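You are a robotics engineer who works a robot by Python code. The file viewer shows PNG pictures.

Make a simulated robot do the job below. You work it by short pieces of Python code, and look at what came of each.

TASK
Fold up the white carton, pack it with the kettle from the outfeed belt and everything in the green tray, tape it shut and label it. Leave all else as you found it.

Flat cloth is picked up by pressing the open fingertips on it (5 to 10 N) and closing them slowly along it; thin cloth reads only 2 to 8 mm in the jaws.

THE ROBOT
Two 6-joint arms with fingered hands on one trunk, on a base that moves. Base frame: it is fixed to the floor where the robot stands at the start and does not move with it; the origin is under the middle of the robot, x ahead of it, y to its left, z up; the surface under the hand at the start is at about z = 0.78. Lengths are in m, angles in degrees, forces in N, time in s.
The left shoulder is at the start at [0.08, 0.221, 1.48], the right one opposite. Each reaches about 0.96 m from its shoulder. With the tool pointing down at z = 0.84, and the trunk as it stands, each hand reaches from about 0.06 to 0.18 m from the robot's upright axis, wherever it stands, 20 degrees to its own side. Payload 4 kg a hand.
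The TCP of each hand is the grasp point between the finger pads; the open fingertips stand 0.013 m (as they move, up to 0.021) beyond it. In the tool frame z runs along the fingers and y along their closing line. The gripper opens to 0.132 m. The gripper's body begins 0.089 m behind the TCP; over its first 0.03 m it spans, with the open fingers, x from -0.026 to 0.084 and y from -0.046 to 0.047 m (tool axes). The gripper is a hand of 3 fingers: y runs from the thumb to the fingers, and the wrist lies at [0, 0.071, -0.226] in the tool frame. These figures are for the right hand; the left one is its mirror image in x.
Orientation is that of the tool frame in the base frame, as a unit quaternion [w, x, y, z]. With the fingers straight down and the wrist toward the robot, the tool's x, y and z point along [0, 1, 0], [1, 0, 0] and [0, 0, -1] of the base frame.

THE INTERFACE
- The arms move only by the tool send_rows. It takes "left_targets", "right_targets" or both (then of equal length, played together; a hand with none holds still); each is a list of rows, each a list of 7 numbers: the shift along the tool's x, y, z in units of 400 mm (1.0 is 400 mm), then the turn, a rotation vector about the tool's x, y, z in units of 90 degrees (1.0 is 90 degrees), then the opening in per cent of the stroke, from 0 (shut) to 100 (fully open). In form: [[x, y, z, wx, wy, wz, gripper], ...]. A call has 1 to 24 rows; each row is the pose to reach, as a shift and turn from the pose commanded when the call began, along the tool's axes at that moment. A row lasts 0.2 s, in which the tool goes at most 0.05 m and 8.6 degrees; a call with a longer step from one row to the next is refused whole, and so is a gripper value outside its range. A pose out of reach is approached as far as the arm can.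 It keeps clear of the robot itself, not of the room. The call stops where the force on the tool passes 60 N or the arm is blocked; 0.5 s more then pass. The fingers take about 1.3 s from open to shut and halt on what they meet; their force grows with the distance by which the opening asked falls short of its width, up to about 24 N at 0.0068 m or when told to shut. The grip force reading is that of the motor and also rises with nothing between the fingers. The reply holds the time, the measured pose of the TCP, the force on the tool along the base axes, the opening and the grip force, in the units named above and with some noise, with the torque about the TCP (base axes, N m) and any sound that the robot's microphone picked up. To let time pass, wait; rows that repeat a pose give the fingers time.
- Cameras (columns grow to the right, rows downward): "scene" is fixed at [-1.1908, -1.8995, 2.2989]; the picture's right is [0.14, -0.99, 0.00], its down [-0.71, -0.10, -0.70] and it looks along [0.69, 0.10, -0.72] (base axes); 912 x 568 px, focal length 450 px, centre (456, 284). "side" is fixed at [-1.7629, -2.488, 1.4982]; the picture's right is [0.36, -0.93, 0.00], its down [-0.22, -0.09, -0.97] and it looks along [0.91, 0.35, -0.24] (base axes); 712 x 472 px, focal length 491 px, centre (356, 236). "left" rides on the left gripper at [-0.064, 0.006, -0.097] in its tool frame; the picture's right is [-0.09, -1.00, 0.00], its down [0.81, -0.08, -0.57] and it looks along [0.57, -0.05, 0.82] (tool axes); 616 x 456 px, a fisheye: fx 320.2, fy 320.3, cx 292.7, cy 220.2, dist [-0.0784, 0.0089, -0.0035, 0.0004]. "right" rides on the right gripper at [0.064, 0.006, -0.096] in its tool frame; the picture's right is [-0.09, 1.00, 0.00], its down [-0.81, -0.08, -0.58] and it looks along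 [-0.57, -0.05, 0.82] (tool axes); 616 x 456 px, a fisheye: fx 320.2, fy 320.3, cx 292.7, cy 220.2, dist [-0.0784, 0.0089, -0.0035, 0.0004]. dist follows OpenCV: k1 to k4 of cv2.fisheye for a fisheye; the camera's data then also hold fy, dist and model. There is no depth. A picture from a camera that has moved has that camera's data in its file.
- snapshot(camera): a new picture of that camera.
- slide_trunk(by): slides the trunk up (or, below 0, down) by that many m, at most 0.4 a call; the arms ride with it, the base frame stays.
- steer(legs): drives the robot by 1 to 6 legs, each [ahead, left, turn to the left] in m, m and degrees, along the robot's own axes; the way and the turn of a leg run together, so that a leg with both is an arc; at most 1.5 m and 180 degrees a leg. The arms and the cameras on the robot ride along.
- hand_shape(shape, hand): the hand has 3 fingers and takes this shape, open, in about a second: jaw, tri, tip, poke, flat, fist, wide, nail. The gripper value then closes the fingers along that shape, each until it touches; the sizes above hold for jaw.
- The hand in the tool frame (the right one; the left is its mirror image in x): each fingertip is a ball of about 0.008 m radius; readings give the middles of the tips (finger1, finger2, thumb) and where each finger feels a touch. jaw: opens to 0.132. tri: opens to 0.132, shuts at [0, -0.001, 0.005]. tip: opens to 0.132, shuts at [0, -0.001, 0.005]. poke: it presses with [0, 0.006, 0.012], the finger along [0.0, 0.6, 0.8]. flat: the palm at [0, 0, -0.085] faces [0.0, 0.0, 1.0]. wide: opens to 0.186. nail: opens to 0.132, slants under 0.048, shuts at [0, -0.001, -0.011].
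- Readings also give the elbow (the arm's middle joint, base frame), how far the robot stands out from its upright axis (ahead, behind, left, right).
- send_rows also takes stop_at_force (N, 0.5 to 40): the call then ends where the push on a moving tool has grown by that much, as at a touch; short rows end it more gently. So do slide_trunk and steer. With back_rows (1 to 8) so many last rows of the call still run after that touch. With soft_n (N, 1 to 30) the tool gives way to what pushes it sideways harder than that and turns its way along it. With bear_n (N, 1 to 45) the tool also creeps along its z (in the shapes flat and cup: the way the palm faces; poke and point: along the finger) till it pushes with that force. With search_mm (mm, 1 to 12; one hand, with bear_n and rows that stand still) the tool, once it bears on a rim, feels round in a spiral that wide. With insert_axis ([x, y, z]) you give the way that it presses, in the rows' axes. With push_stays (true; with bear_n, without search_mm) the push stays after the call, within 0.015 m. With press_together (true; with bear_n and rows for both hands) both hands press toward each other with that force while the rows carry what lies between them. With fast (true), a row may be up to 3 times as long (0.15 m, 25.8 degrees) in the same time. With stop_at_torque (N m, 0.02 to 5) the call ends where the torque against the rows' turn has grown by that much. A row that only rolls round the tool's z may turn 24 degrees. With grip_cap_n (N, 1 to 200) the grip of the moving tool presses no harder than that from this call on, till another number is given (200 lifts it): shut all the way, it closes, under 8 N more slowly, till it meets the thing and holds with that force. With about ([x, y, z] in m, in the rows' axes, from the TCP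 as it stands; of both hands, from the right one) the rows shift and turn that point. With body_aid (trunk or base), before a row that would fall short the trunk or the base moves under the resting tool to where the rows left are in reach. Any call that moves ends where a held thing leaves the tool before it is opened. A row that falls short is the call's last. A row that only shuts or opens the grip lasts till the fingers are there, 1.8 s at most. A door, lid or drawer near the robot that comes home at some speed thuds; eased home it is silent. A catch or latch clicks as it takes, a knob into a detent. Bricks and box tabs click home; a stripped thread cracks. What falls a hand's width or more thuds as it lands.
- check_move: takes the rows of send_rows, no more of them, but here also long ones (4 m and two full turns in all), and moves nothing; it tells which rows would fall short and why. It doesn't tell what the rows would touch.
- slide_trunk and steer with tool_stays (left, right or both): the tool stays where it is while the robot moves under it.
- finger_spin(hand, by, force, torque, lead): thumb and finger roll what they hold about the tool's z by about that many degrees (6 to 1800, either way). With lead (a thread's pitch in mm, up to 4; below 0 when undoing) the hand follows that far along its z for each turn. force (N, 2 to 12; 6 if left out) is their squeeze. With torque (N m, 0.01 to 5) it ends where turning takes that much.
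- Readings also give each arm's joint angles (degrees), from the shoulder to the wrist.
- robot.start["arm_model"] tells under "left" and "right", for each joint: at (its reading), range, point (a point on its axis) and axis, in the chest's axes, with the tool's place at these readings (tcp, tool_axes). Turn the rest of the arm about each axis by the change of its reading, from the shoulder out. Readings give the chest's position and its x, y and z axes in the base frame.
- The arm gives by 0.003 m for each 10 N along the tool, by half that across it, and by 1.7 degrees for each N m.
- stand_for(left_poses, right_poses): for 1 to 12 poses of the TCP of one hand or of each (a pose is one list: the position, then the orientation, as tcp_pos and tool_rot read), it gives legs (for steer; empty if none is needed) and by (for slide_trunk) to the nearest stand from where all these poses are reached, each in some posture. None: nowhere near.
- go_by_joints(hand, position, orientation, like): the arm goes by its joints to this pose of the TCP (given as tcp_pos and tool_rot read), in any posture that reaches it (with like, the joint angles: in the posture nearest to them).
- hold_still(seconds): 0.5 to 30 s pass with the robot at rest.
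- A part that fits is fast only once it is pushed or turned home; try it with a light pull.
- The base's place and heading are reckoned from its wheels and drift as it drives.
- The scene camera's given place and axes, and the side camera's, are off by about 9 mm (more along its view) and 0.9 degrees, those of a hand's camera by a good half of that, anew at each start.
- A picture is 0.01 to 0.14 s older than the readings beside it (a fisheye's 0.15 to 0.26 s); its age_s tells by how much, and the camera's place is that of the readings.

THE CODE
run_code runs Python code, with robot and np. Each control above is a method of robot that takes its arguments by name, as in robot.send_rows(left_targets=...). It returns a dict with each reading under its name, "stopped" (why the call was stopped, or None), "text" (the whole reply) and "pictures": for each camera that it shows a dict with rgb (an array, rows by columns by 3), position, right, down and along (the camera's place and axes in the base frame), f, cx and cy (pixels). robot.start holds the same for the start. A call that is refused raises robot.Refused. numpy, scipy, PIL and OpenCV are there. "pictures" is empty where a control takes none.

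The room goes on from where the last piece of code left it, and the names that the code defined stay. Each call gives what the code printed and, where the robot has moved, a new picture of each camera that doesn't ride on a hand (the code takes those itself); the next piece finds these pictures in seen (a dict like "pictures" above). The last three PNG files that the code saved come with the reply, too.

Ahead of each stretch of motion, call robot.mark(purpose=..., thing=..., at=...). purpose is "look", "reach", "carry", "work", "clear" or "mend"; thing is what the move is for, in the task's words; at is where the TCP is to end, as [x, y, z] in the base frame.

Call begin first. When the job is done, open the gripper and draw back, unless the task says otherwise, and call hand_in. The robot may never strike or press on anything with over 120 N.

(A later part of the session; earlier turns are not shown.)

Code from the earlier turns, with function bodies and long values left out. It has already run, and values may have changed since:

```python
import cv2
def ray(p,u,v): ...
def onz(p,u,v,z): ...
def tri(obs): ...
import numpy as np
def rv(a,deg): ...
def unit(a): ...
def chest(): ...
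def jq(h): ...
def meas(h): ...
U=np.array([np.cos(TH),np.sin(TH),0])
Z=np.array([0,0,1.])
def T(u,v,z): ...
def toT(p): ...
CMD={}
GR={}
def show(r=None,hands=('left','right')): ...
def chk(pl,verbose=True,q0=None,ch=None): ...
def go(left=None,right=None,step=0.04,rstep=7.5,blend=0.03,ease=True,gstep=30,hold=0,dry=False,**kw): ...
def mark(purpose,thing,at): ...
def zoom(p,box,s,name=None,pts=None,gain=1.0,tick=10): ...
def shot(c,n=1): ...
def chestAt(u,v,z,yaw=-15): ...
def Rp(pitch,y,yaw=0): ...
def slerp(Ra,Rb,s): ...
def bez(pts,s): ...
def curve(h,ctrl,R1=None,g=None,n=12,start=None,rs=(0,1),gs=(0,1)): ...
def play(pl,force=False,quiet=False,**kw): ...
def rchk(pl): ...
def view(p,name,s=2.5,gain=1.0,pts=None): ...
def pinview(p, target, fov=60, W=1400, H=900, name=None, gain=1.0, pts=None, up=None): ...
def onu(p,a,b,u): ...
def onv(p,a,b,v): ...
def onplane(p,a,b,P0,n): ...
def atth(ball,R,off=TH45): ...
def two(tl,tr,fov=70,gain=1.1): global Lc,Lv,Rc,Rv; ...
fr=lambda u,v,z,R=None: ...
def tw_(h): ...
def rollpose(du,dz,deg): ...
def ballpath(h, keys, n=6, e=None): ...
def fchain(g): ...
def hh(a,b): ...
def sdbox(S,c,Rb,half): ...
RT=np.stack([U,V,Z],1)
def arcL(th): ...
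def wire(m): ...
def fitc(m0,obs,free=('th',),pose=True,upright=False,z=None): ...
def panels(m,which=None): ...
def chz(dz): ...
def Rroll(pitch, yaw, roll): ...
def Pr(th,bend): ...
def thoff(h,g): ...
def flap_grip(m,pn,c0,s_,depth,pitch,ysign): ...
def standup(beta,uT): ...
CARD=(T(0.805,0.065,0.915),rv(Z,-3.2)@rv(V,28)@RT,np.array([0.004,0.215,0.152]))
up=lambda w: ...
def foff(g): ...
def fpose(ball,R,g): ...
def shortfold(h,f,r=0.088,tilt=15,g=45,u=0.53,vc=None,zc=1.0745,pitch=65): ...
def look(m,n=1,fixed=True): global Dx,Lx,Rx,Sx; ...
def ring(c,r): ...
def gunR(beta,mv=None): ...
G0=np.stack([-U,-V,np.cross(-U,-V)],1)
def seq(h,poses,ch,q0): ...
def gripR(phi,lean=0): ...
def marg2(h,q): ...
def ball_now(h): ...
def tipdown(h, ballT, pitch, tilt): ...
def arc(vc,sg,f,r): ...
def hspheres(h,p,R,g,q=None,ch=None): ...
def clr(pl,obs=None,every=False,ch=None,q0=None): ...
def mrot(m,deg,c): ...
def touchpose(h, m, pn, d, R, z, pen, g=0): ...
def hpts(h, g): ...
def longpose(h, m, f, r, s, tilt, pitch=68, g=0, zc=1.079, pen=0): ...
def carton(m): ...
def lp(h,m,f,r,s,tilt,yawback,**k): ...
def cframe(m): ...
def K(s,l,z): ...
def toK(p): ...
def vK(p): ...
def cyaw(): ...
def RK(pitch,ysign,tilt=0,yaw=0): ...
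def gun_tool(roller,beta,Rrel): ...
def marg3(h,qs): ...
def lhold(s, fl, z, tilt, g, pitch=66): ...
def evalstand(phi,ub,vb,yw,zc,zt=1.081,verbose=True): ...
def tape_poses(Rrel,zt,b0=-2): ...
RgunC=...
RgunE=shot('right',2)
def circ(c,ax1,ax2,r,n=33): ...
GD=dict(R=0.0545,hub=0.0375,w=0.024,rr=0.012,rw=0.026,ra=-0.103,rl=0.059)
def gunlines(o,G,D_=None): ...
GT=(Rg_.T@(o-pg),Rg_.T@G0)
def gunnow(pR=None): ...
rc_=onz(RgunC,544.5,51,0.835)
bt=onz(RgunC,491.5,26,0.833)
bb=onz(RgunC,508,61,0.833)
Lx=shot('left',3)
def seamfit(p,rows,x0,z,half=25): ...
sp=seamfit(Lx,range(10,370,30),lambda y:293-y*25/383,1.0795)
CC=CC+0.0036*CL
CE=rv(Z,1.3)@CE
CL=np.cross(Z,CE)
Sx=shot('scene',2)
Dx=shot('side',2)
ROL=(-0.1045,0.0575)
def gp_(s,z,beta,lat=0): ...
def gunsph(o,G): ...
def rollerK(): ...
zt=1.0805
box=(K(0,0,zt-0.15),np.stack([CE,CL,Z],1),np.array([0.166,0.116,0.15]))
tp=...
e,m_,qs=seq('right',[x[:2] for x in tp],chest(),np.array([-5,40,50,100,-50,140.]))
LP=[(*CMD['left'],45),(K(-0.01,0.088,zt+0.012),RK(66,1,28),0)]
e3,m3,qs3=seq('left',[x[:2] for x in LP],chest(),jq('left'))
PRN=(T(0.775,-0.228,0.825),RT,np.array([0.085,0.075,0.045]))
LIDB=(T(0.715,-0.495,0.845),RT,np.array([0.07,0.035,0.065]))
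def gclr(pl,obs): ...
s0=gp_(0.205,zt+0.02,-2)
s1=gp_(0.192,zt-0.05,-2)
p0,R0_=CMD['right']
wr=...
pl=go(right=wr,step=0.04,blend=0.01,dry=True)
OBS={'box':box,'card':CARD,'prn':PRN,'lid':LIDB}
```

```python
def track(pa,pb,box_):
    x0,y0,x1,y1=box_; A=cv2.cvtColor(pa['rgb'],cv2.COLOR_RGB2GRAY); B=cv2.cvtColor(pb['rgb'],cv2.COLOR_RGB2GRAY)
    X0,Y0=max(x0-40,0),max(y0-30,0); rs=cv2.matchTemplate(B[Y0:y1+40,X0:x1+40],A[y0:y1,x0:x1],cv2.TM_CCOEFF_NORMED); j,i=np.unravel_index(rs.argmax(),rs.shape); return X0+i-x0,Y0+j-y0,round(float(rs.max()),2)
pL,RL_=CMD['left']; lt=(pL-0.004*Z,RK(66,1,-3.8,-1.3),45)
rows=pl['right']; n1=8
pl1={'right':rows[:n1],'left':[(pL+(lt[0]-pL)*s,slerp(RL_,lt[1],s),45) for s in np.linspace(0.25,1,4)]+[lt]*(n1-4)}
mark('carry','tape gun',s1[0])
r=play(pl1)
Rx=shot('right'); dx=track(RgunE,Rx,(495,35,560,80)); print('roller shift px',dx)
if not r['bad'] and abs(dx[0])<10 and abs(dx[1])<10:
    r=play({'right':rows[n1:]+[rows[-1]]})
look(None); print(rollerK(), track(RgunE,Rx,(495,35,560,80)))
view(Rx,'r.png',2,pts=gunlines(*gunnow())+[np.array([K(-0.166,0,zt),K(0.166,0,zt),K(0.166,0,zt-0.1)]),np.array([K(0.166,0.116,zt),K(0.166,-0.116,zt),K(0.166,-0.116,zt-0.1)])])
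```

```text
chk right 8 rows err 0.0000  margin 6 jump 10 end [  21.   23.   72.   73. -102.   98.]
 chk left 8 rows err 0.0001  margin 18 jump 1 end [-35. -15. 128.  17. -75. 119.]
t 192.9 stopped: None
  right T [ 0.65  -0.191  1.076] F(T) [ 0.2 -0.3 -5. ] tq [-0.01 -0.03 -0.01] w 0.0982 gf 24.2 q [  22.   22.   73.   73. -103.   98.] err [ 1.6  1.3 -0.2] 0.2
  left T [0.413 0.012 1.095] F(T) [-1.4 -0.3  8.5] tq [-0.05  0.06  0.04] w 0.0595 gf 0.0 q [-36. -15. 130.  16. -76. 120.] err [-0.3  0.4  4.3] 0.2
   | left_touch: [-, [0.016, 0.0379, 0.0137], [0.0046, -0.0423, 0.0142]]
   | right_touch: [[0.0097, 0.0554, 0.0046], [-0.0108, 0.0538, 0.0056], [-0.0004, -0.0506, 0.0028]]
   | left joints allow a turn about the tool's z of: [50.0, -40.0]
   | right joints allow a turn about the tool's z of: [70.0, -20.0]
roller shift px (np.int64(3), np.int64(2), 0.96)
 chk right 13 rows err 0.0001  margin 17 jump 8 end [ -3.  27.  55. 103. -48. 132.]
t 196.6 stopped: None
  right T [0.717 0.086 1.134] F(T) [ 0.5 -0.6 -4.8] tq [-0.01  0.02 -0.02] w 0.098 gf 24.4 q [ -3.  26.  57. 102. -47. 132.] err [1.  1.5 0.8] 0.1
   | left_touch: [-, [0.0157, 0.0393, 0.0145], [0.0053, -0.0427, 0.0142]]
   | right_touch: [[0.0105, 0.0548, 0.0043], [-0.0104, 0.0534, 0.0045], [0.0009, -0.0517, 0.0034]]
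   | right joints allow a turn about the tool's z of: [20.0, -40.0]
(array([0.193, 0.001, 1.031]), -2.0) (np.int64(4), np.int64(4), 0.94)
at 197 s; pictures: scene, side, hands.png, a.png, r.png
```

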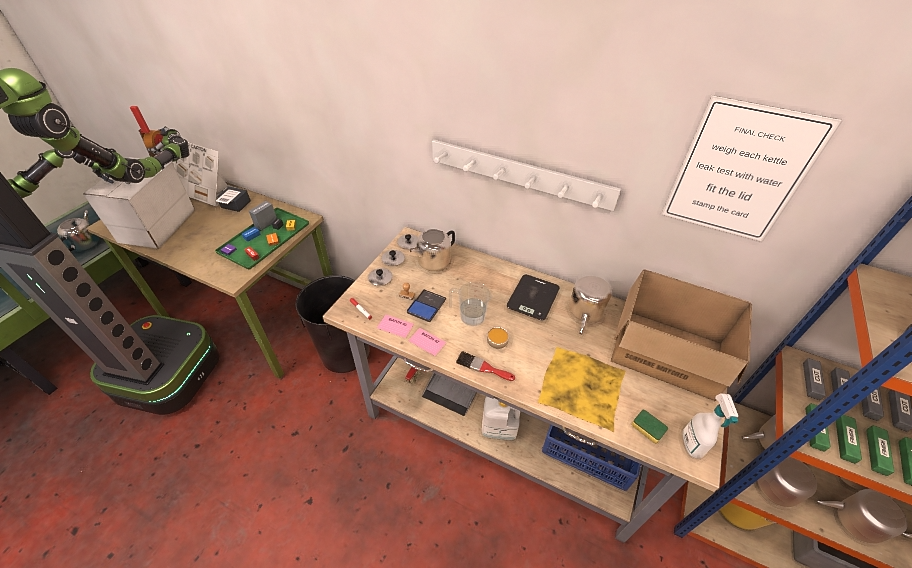

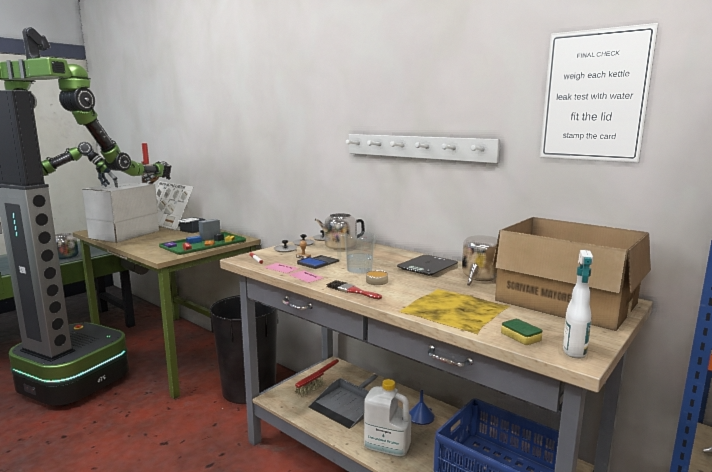

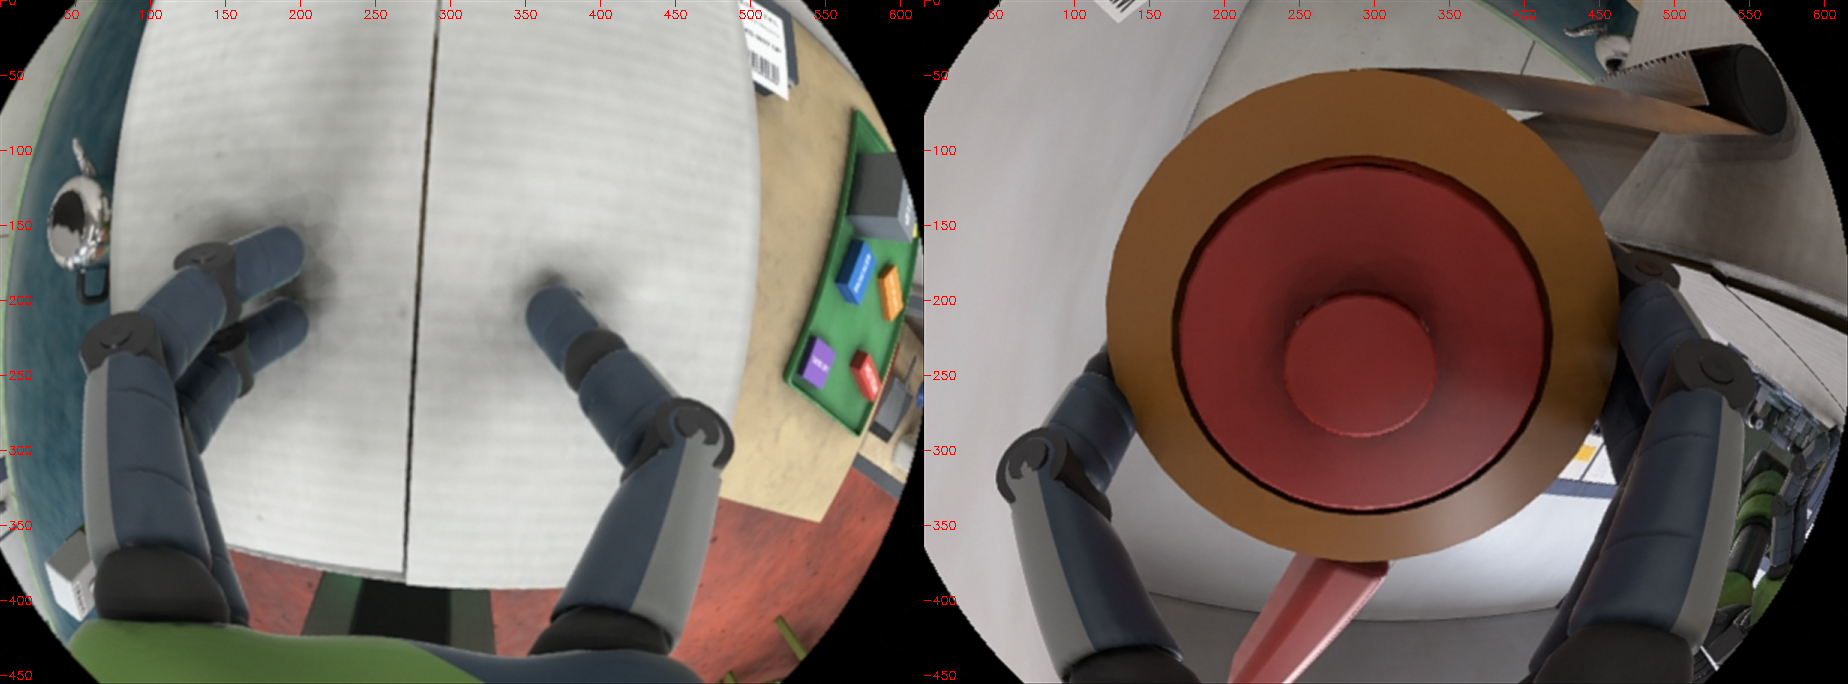

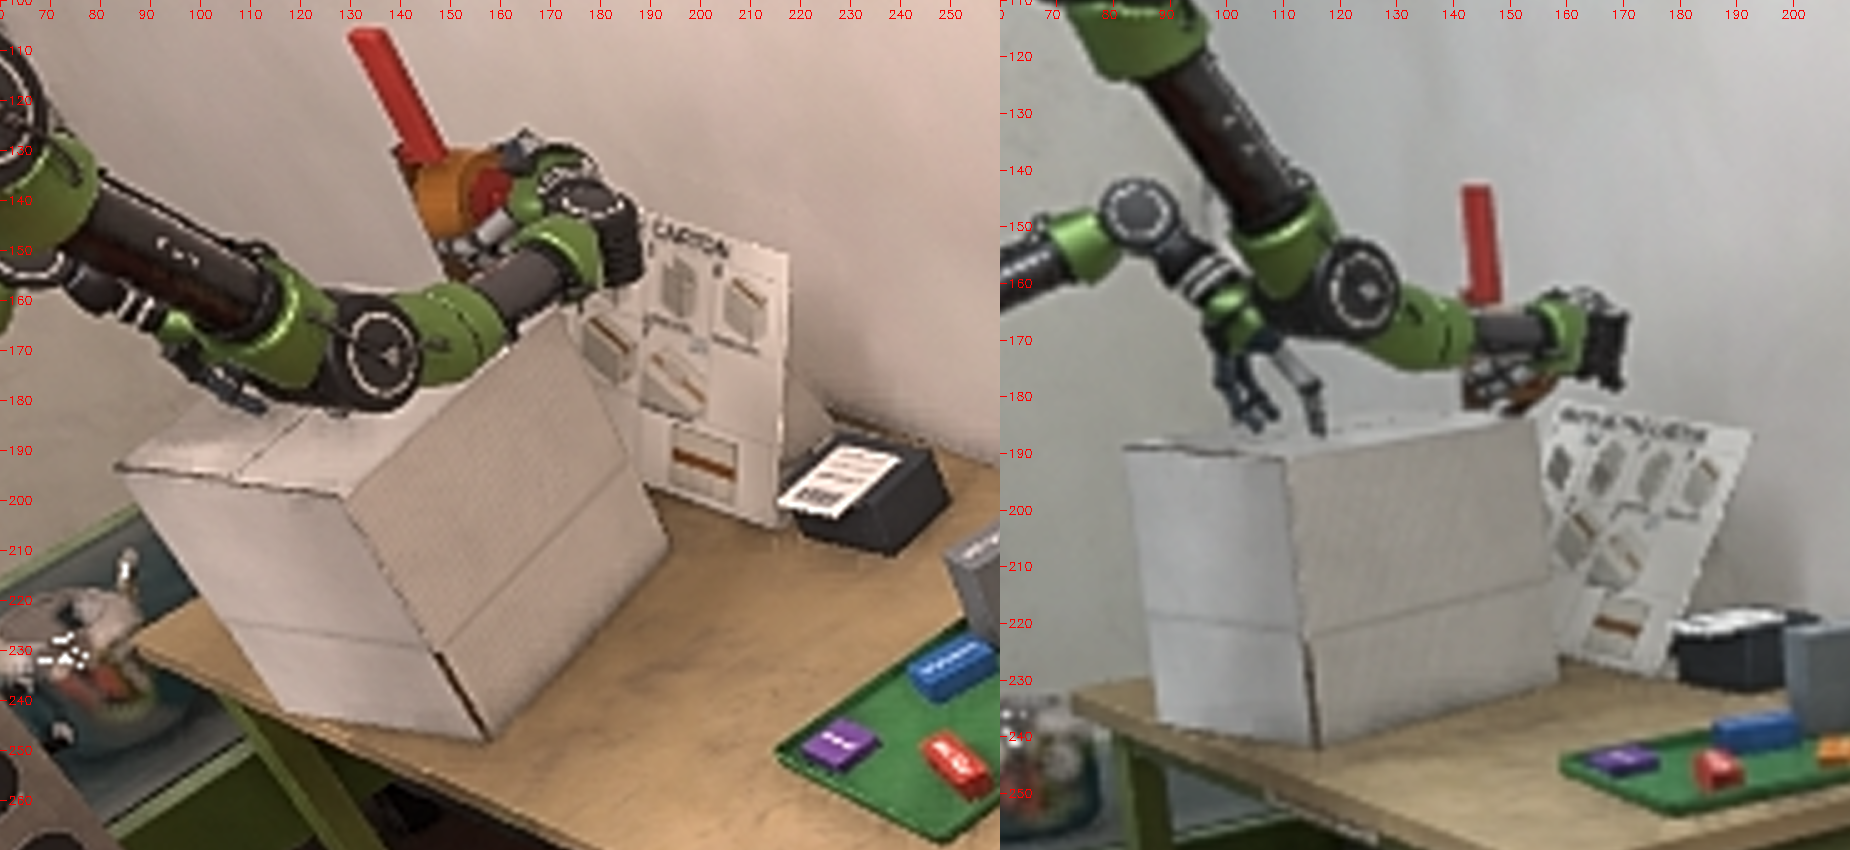

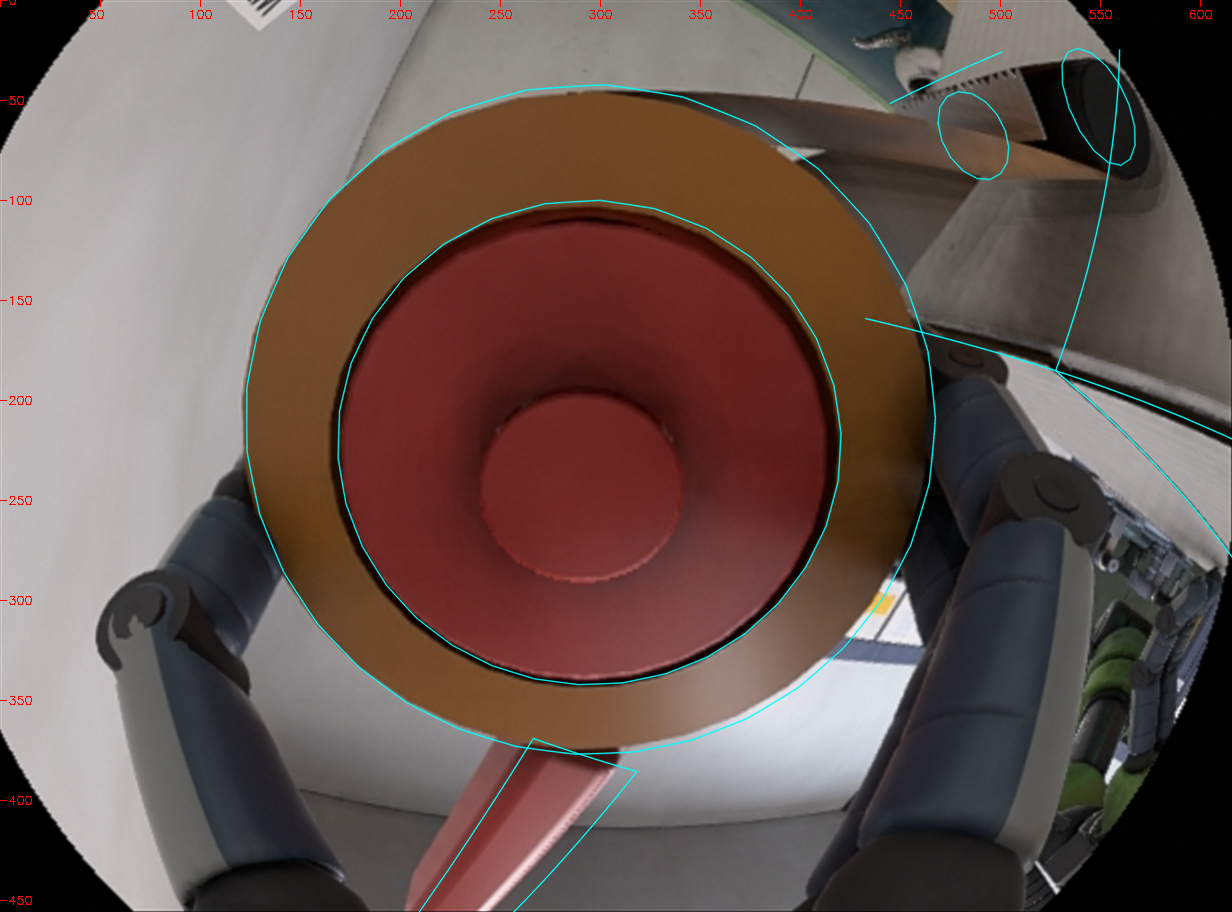

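```python
def regun(pic,px):
    # turn/shift the gun in the tool frame so the roller face centre projects at px
    global GT
    o_,G=gunnow(); fc=o_+G@np.array([ROL[0],ROL[1],GD['rw']]); d=ray(pic,*px); c=np.array(pic['position'])
    X=c+d*((fc-c)@G[:,2])/(d@G[:,2]); dl=G.T@(X-fc); v_=np.array([ROL[0],ROL[1],0]); t_=np.cross([0,0,1],v_); th=(dl@t_)/(t_@t_)
    G2=G@rv([0,0,1],np.degrees(th)); o2=X-G2@np.array([ROL[0],ROL[1],GD['rw']]); p,R=meas('right'); GT=(R.T@(o2-p),R.T@G2); print('regun',(dl*1000).round(1),round(np.degrees(th),1))
regun(Rx,(557.5,59.5)); print(rollerK())
def bear(h,wps,N,axis,step=0.012,hold=0,rstep=5,blend=0.002,ease=False,**kw):
    pl=go(**{h:wps},step=step,rstep=rstep,blend=blend,ease=ease,hold=hold,dry=True); assert len(pl[h])<=24
    ax=CMD[h][1].T@unit(axis); r=play(pl,quiet=True,bear_n=N,insert_axis=[float(x) for x in ax],**kw)
    if not r['bad']: show(r,(h,))
    return r
mark('work','long bottom flaps of the white carton',CMD['left'][0])
r=bear('left',[(None,)],14,-Z,hold=2,push_stays=True)
print(r['text'])
```

```text
regun [-0.6  4.7 -0. ] -1.9
(array([0.189, 0.001, 1.031]), -3.9)
 chk left 3 rows err 0.0001  margin 18 jump 1 end [-36. -15. 129.  17. -75. 120.]
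t 197.4 stopped: None
  left T [0.413 0.012 1.095] F(T) [-2.  -1.1 13.2] tq [-0.17  0.04 -0.07] w 0.06 gf 0.1 q [-36. -15. 130.  17. -75. 120.] err [0. 0. 0.] 0.0
   | left_mean force: [-0.6, 0.31, 10.49]
   | left_still pressing with: 14
   | left_touch: [-, [0.0159, 0.0393, 0.0134], [0.0051, -0.0425, 0.0141]]
   | right_mean force: [-0.02, 0.48, -4.05]
   | right_touch: [[0.0101, 0.0552, 0.0054], [-0.0115, 0.0545, 0.0047], [0.0001, -0.0508, 0.003]]
   | left joints allow a turn about the tool's z of: [50.0, -40.0]
t: 197.4
left_tcp_pos: [0.4022, -0.0953, 1.095]
left_tool_rot: [0.211, 0.03, 0.977, 0.023]
left_force: [-2.2, -0.5, 13.2]
left_mean force: [-0.6, 0.31, 10.49]
left_still pressing with: 14
left_torque: [-0.15, 0.08, -0.07]
left_grip_width: 0.06
left_grip_force: 0.1
left_shape: jaw
left_fingertips: [[-0.0123, 0.0385, 0.0057], [0.0118, 0.0382, 0.0046], [0.0008, -0.0389, 0.0034]]
left_touch: [-, [0.0159, 0.0393, 0.0134], [0.0051, -0.0425, 0.0141]]
left_joint angles: [-36.1, -15.2, 0.0, 129.8, 16.8, -75.0, 120.0]
left_elbow: [0.0655, 0.1814, 1.1972]
right_tcp_pos: [0.7147, -0.1014, 1.1345]
right_tool_rot: [-0.537, 0.655, -0.472, -0.245]
right_force: [-0.9, 0.1, -4.0]
right_mean force: [-0.02, 0.48, -4.05]
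right_torque: [0.01, -0.03, 0.01]
right_grip_width: 0.098
right_grip_force: 23.5
right_shape: jaw
right_fingertips: [[0.0126, 0.0591, 0.005], [-0.0119, 0.0582, 0.0048], [-0.0004, -0.0561, 0.0038]]
right_touch: [[0.0101, 0.0552, 0.0054], [-0.0115, 0.0545, 0.0047], [0.0001, -0.0508, 0.003]]
right_joint angles: [-3.4, 26.4, 0.0, 56.6, 102.3, -47.3, 132.4]
right_elbow: [0.2737, -0.3024, 1.2493]
left joints allow a turn about the tool's z of: [50.0, -40.0]
trunk travel left (down, up): [-0.822, 0.018]
robot x, y, heading: [0.014, -0.0703, -4.9]
stands out: [0.771, 0.29, 0.335, 0.297]
chest position: [0.0153, -0.0717, 1.5681]
chest axes: [[0.9967, -0.0813, -0.0015], [0.0813, 0.9967, 0.0], [0.0015, -0.0002, 1.0]]
at 197 s; pictures: scene, side
```

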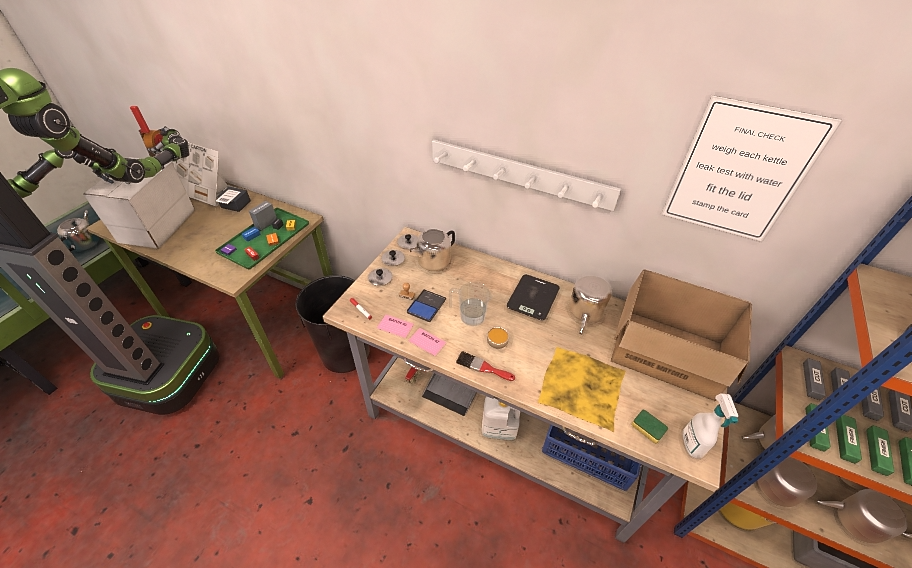

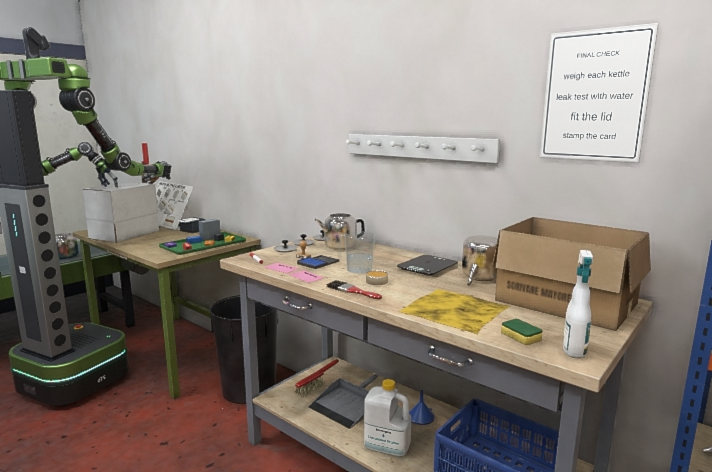

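```python
w0=gp_(0.171,zt-0.052,-3)
mark('work','tape on the white carton',w0[0])
r=go(right=[w0],step=0.005,ease=False,stop_at_force=5)
print(rollerK(),vK(np.array(r['right_force'])).round(1),vK(np.array(r['left_force'])).round(1))
Rx=shot('right',2); zoom(Rx,(400,0,616,230),5,'r.png',gain=2.0)
print(track(RgunE,Rx,(495,35,560,80)))
```

```text
chk right 4 rows err 0.0000  margin 39 jump 1 end [ -3.  23.  61. 102. -48. 133.]
t 198.9 stopped: stopped in row 4 (right hand): the force on the tool changed by as much as was asked; the commanded pose now lies on the row's line, as far along as the tool got
  right T [0.706 0.084 1.134] F(T) [ 0.8  0.1 -4.6] tq [ 0.02 -0.18  0.02] w 0.0975 gf 23.7 q [ -3.  24.  60. 102. -47. 132.] err [0. 0. 0.] 0.0
   | left_still pressing with: 14
   | left_touch: [-, [0.0166, 0.0391, 0.0136], [0.0045, -0.0428, 0.0138]]
   | right_touch: [[0.01, 0.0539, 0.0046], [-0.0115, 0.0533, 0.0052], [-0.0011, -0.0513, 0.0031]]
   | right joints allow a turn about the tool's z of: [20.0, -50.0]
   | heard: rip
   | stopped in row 4 (right hand): the force on the tool changed by as much as was asked; the commanded pose now lies on the row's line, as far along as the tool got
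(array([0.179, 0.001, 1.03 ]), -2.6) [ 0.8 -0.1 -4.6] [-2.3  0.8 14.7]
(np.int64(1), np.int64(2), 0.9)
at 199 s; pictures: scene, side, r.png
```

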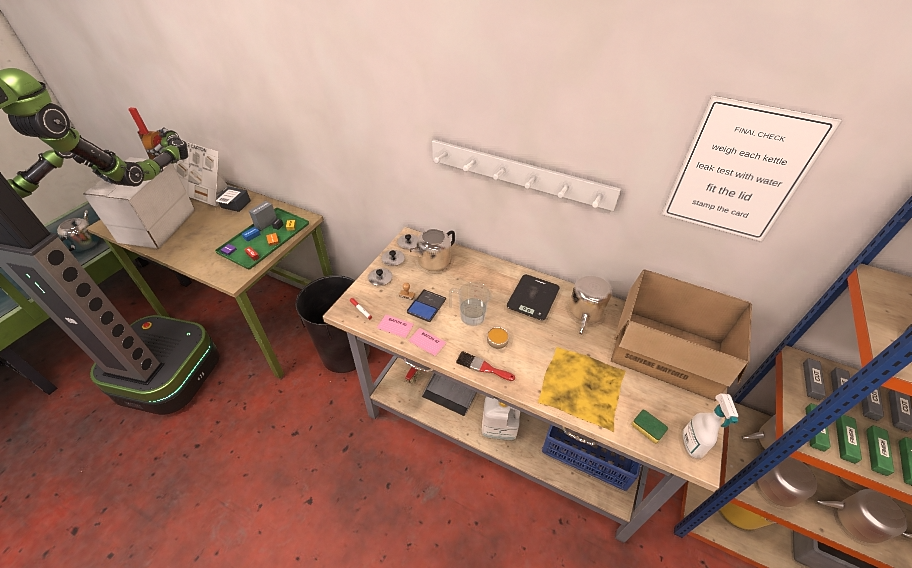

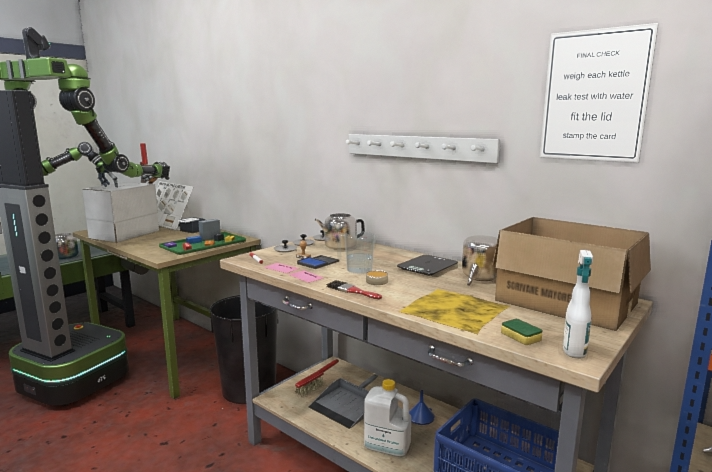

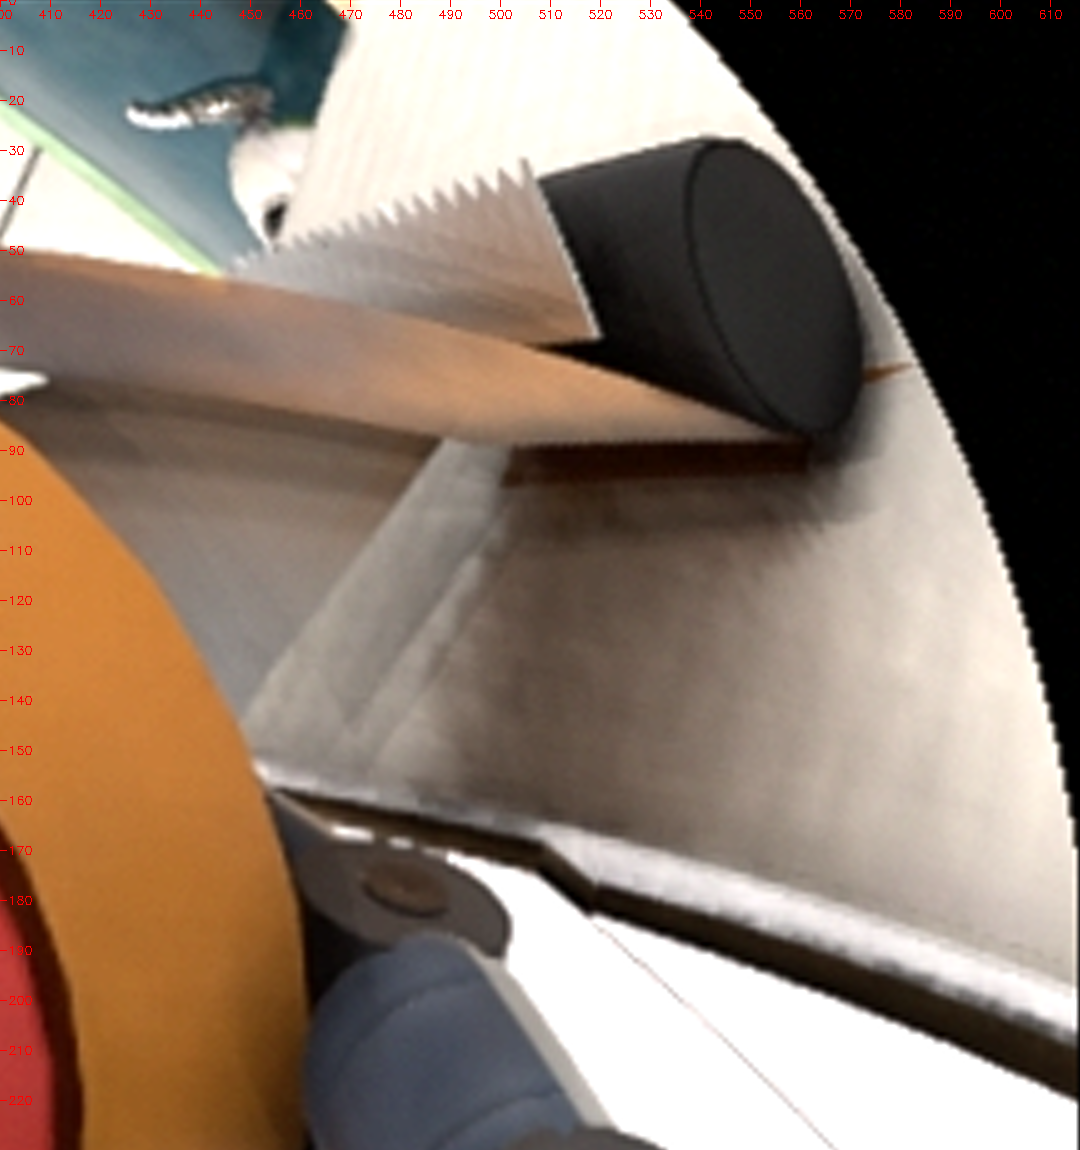

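```python
def bearrows(h,rows,N,axis,**kw):
    assert len(rows)<=24
    ax=CMD[h][1].T@unit(axis); r=play({h:rows},quiet=True,bear_n=N,insert_axis=[float(x) for x in ax],**kw)
    if not r['bad']: show(r,(h,))
    return r
def gstat(r):
    print('roller',rollerK(),'FR',vK(np.array(r['right_force'])).round(1),'tq',vK(np.array(r['right_torque'])).round(2),'FL',vK(np.array(r['left_force'])).round(1),'left at',toK(meas('left')[0]).round(4))
(sk,lk,zk),bk=rollerK()
rows=[gp_(sk-0.001,zk,bk,lk)]*3+[gp_(sk-0.001,z,bk,lk) for z in zk+np.cumsum([0.003,0.006,0.008,0.008,0.008,0.007,0.003])]
mark('work','tape on the white carton',rows[-1][0])
r=bearrows('right',rows,5,-CE); gstat(r)
Rx=shot('right',2); zoom(Rx,(400,0,616,230),5,'r.png',gain=2.0)
print(track(RgunE,Rx,(495,35,560,80)))
```

```text
t 201.3 stopped: None
  right T [0.705 0.082 1.176] F(T) [ 2.4  0.1 -5. ] tq [ 0.07 -0.43  0.05] w 0.0975 gf 23.4 q [ -3.  22.  69.  96. -46. 142.] err [0. 0. 0.] 0.0
   | left_still pressing with: 14
   | left_touch: [-, [0.0158, 0.0393, 0.0149], [0.0055, -0.0432, 0.0134]]
   | right_touch: [[0.0098, 0.0542, 0.0054], [-0.0116, 0.0525, 0.0052], [-0.0005, -0.0516, 0.0026]]
   | right joints allow a turn about the tool's z of: [10.0, -80.0]
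roller (array([ 0.178, -0.   ,  1.072]), -2.7) FR [ 2.4 -0.4 -5. ] tq [-0.03 -0.43  0.05] FL [-0.6  0.3 12.8] left at [-0.059 -0.001  1.095]
(np.int64(-2), np.int64(-1), 0.89)
at 201 s; pictures: scene, side, r.png
```

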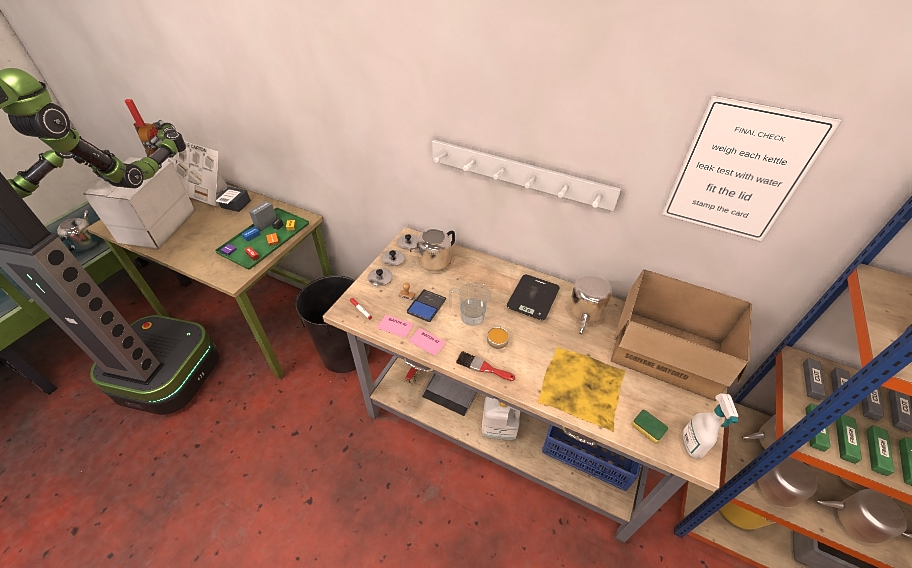

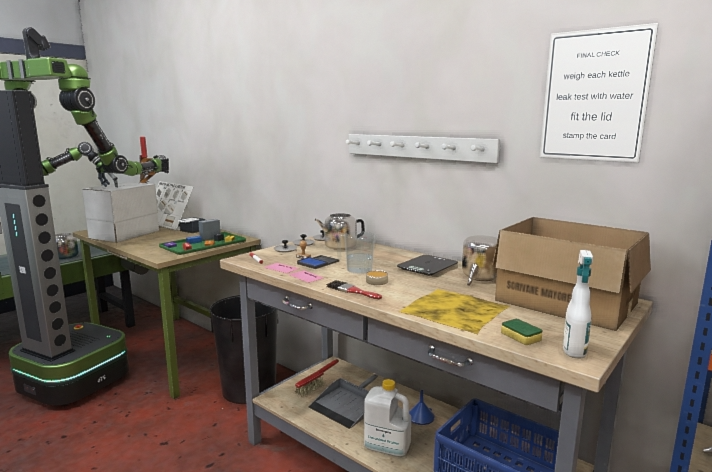

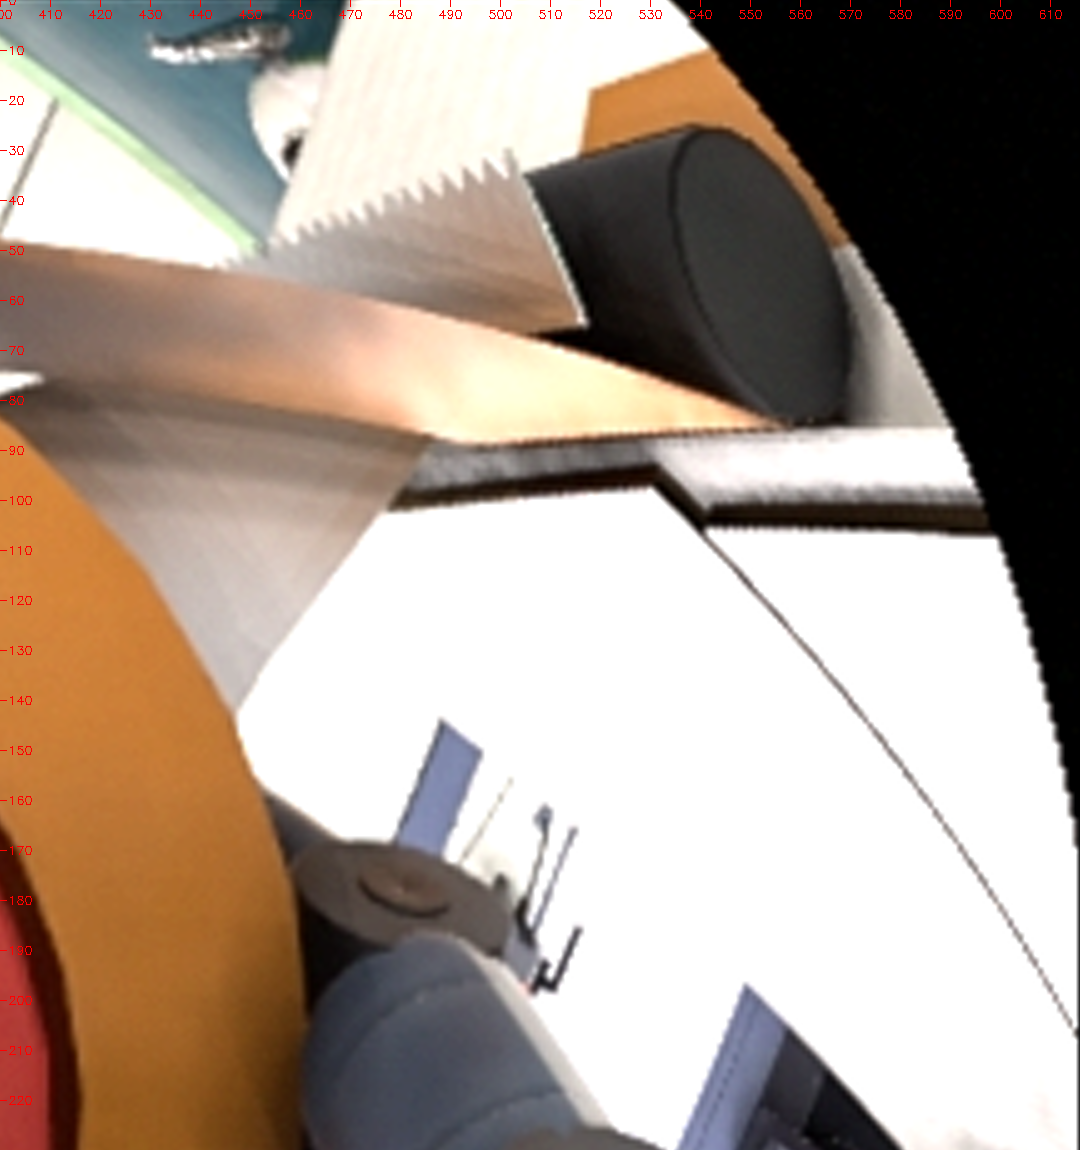

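```python
rows=[gp_(s_,z_,b_) for s_,z_,b_ in ((0.1765,1.078,-2),(0.175,1.0835,-1),(0.1715,1.0875,0),(0.166,1.0895,1),(0.159,1.090,2),(0.151,1.090,3),(0.147,1.090,3),(0.147,1.090,3))]
mark('work','tape on the white carton',rows[-1][0])
r=play({'right':rows}); gstat(r)
Rx=shot('right',2); zoom(Rx,(400,0,616,230),5,'r.png',gain=1.3)
print(track(RgunE,Rx,(495,35,560,80)))
```

```text
chk right 8 rows err 0.0002  margin 29 jump 2 end [ -3.  16.  81.  96. -46. 142.]
t 203.4 stopped: None
  right T [0.664 0.073 1.2  ] F(T) [0.3 0.1 0.4] tq [-0.01  0.15 -0.03] w 0.0975 gf 24.6 q [ -3.  15.  83.  95. -46. 144.] err [-0.5  0.6  0.2] 0.7
   | left_still pressing with: 14
   | left_touch: [-, [0.0158, 0.0384, 0.0144], [0.0053, -0.0427, 0.0136]]
   | right_touch: [[0.0106, 0.0538, 0.0054], [-0.0113, 0.0532, 0.0045], [0.001, -0.0518, 0.0032]]
   | right joints allow a turn about the tool's z of: [10.0, -110.0]
   | heard: rip
roller (array([0.145, 0.001, 1.091]), 2.3) FR [0.3 0.  0.4] tq [ 0.03  0.15 -0.03] FL [-1.2  0.2 13.7] left at [-0.059 -0.001  1.095]
(np.int64(1), np.int64(3), 0.91)
at 203 s; pictures: scene, side, r.png
```

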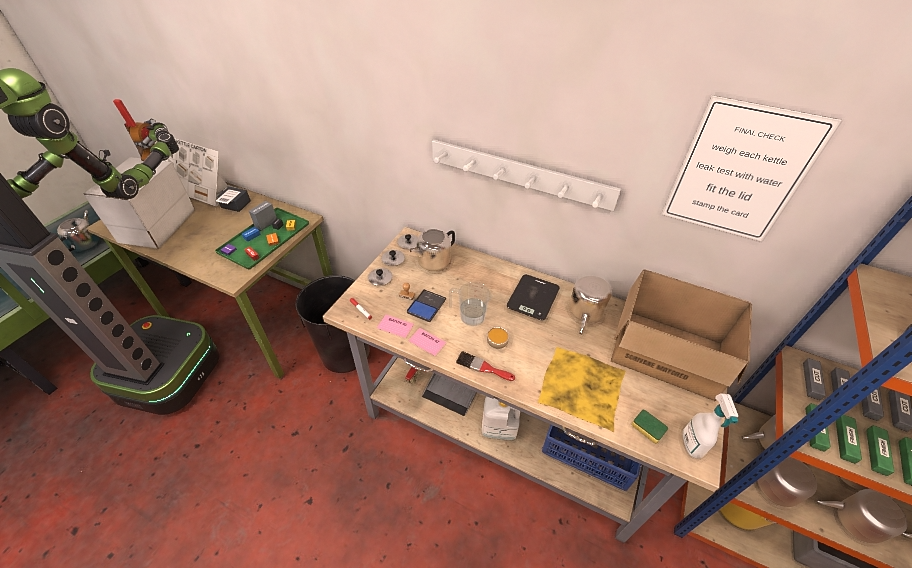

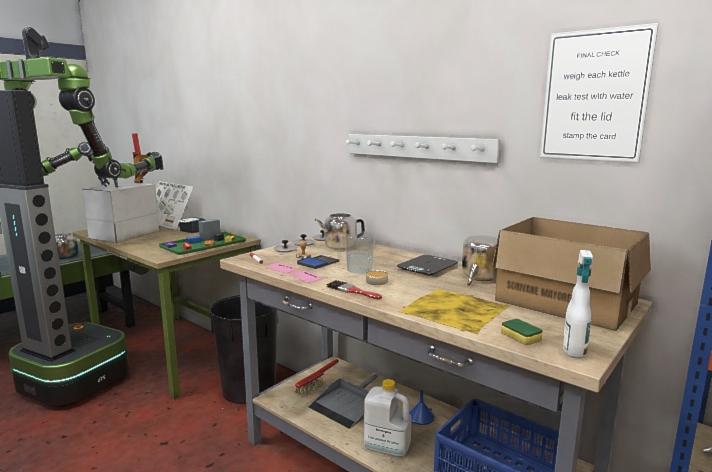

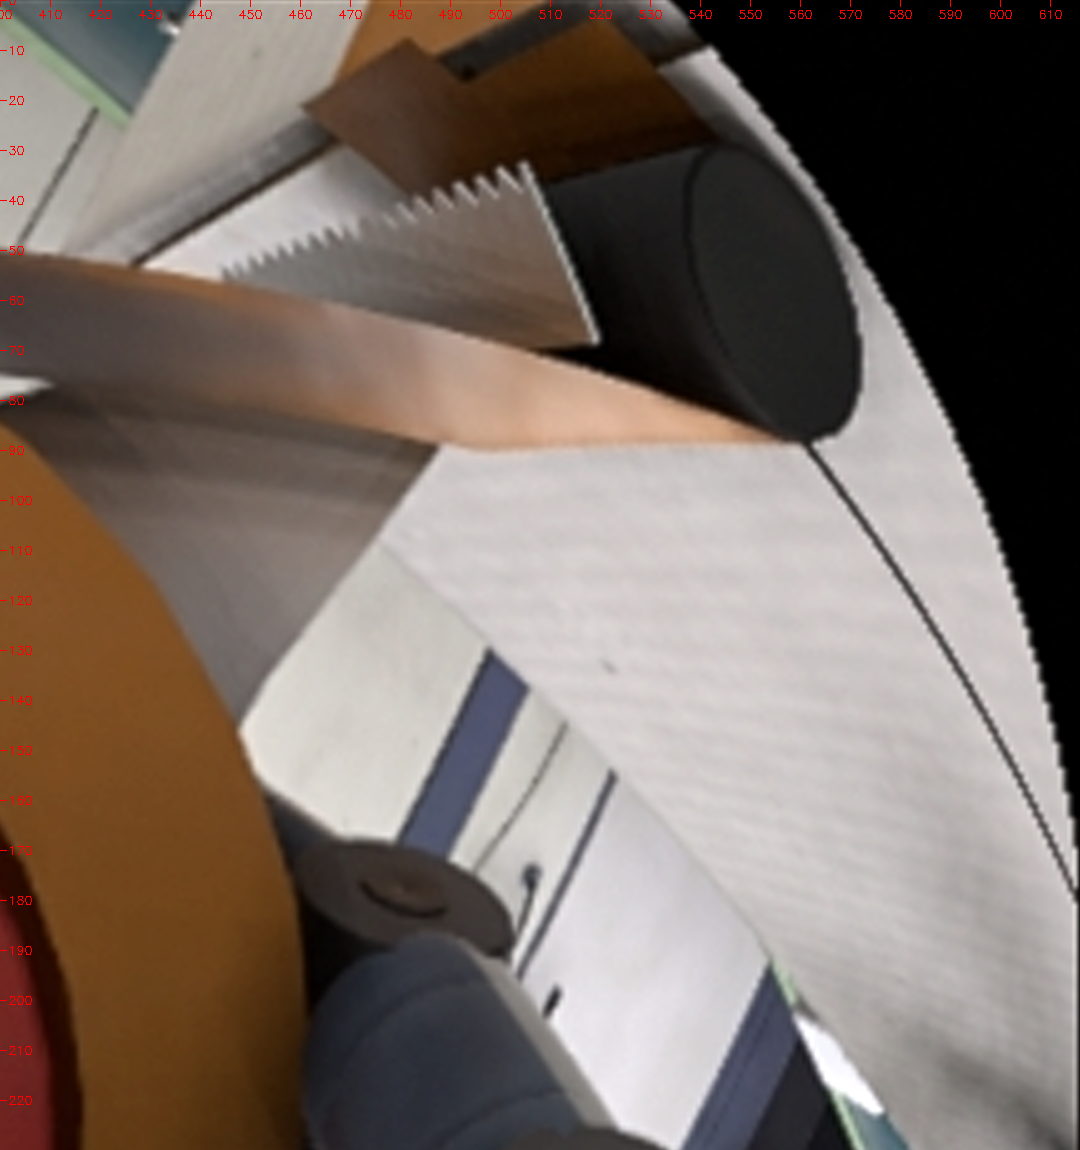

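```python
for x,y in ((561,88),(585,128),(615,178)): print(toK(onz(Rx,x,y,zt)).round(4))
wr=[gp_(0.135,1.0885,3.5),gp_(0.028,1.0885,8)]
pl=go(right=wr,step=0.018,blend=0.003,dry=True,hold=1); gclr(pl,{}); clr(pl)
mark('work','tape on the white carton',wr[-1][0])
r=play(pl); gstat(r)
look(None,fixed=False); zoom(Rx,(350,0,616,230),5,'r.png',gain=1.3)
```

```text
[ 0.117 -0.002  1.081]
[0.086 0.001 1.081]
[ 0.038 -0.003  1.081]
 chk right 10 rows err 0.0002  margin 30 jump 4 end [ -3.  -4. 104.  97. -47. 140.]
 gun clear: {'left': (0.036, 'row', 8, 10)}
 clear: {'hands': (0.042, 'row', 9, 'sph', 42, 34)}
 chk right 10 rows err 0.0002  margin 30 jump 4 end [ -3.  -4. 104.  97. -47. 140.]
t 205.9 stopped: None
  right T [0.539 0.041 1.206] F(T) [ 0.1 -0.6  0.8] tq [ 0.07  0.09 -0.04] w 0.0973 gf 24.4 q [ -3.  -5. 106.  96. -46. 142.] err [-0.2 -1.3  3.4] 0.7
   | left_still pressing with: 14
   | left_touch: [-, [0.016, 0.0378, 0.0159], [0.0047, -0.0427, 0.0148]]
   | right_touch: [[0.0097, 0.0534, 0.0043], [-0.0113, 0.0529, 0.0054], [0.0005, -0.0514, 0.0026]]
   | right joints allow a turn about the tool's z of: [10.0, -110.0]
   | heard: rip, rip
roller (array([ 0.026, -0.001,  1.092]), 7.3) FR [-0.1 -0.6  0.8] tq [ 0.09  0.07 -0.04] FL [-0.1  0.1 15.4] left at [-0.059 -0.001  1.095]
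at 206 s; pictures: scene, side, hands.png, r.png
```

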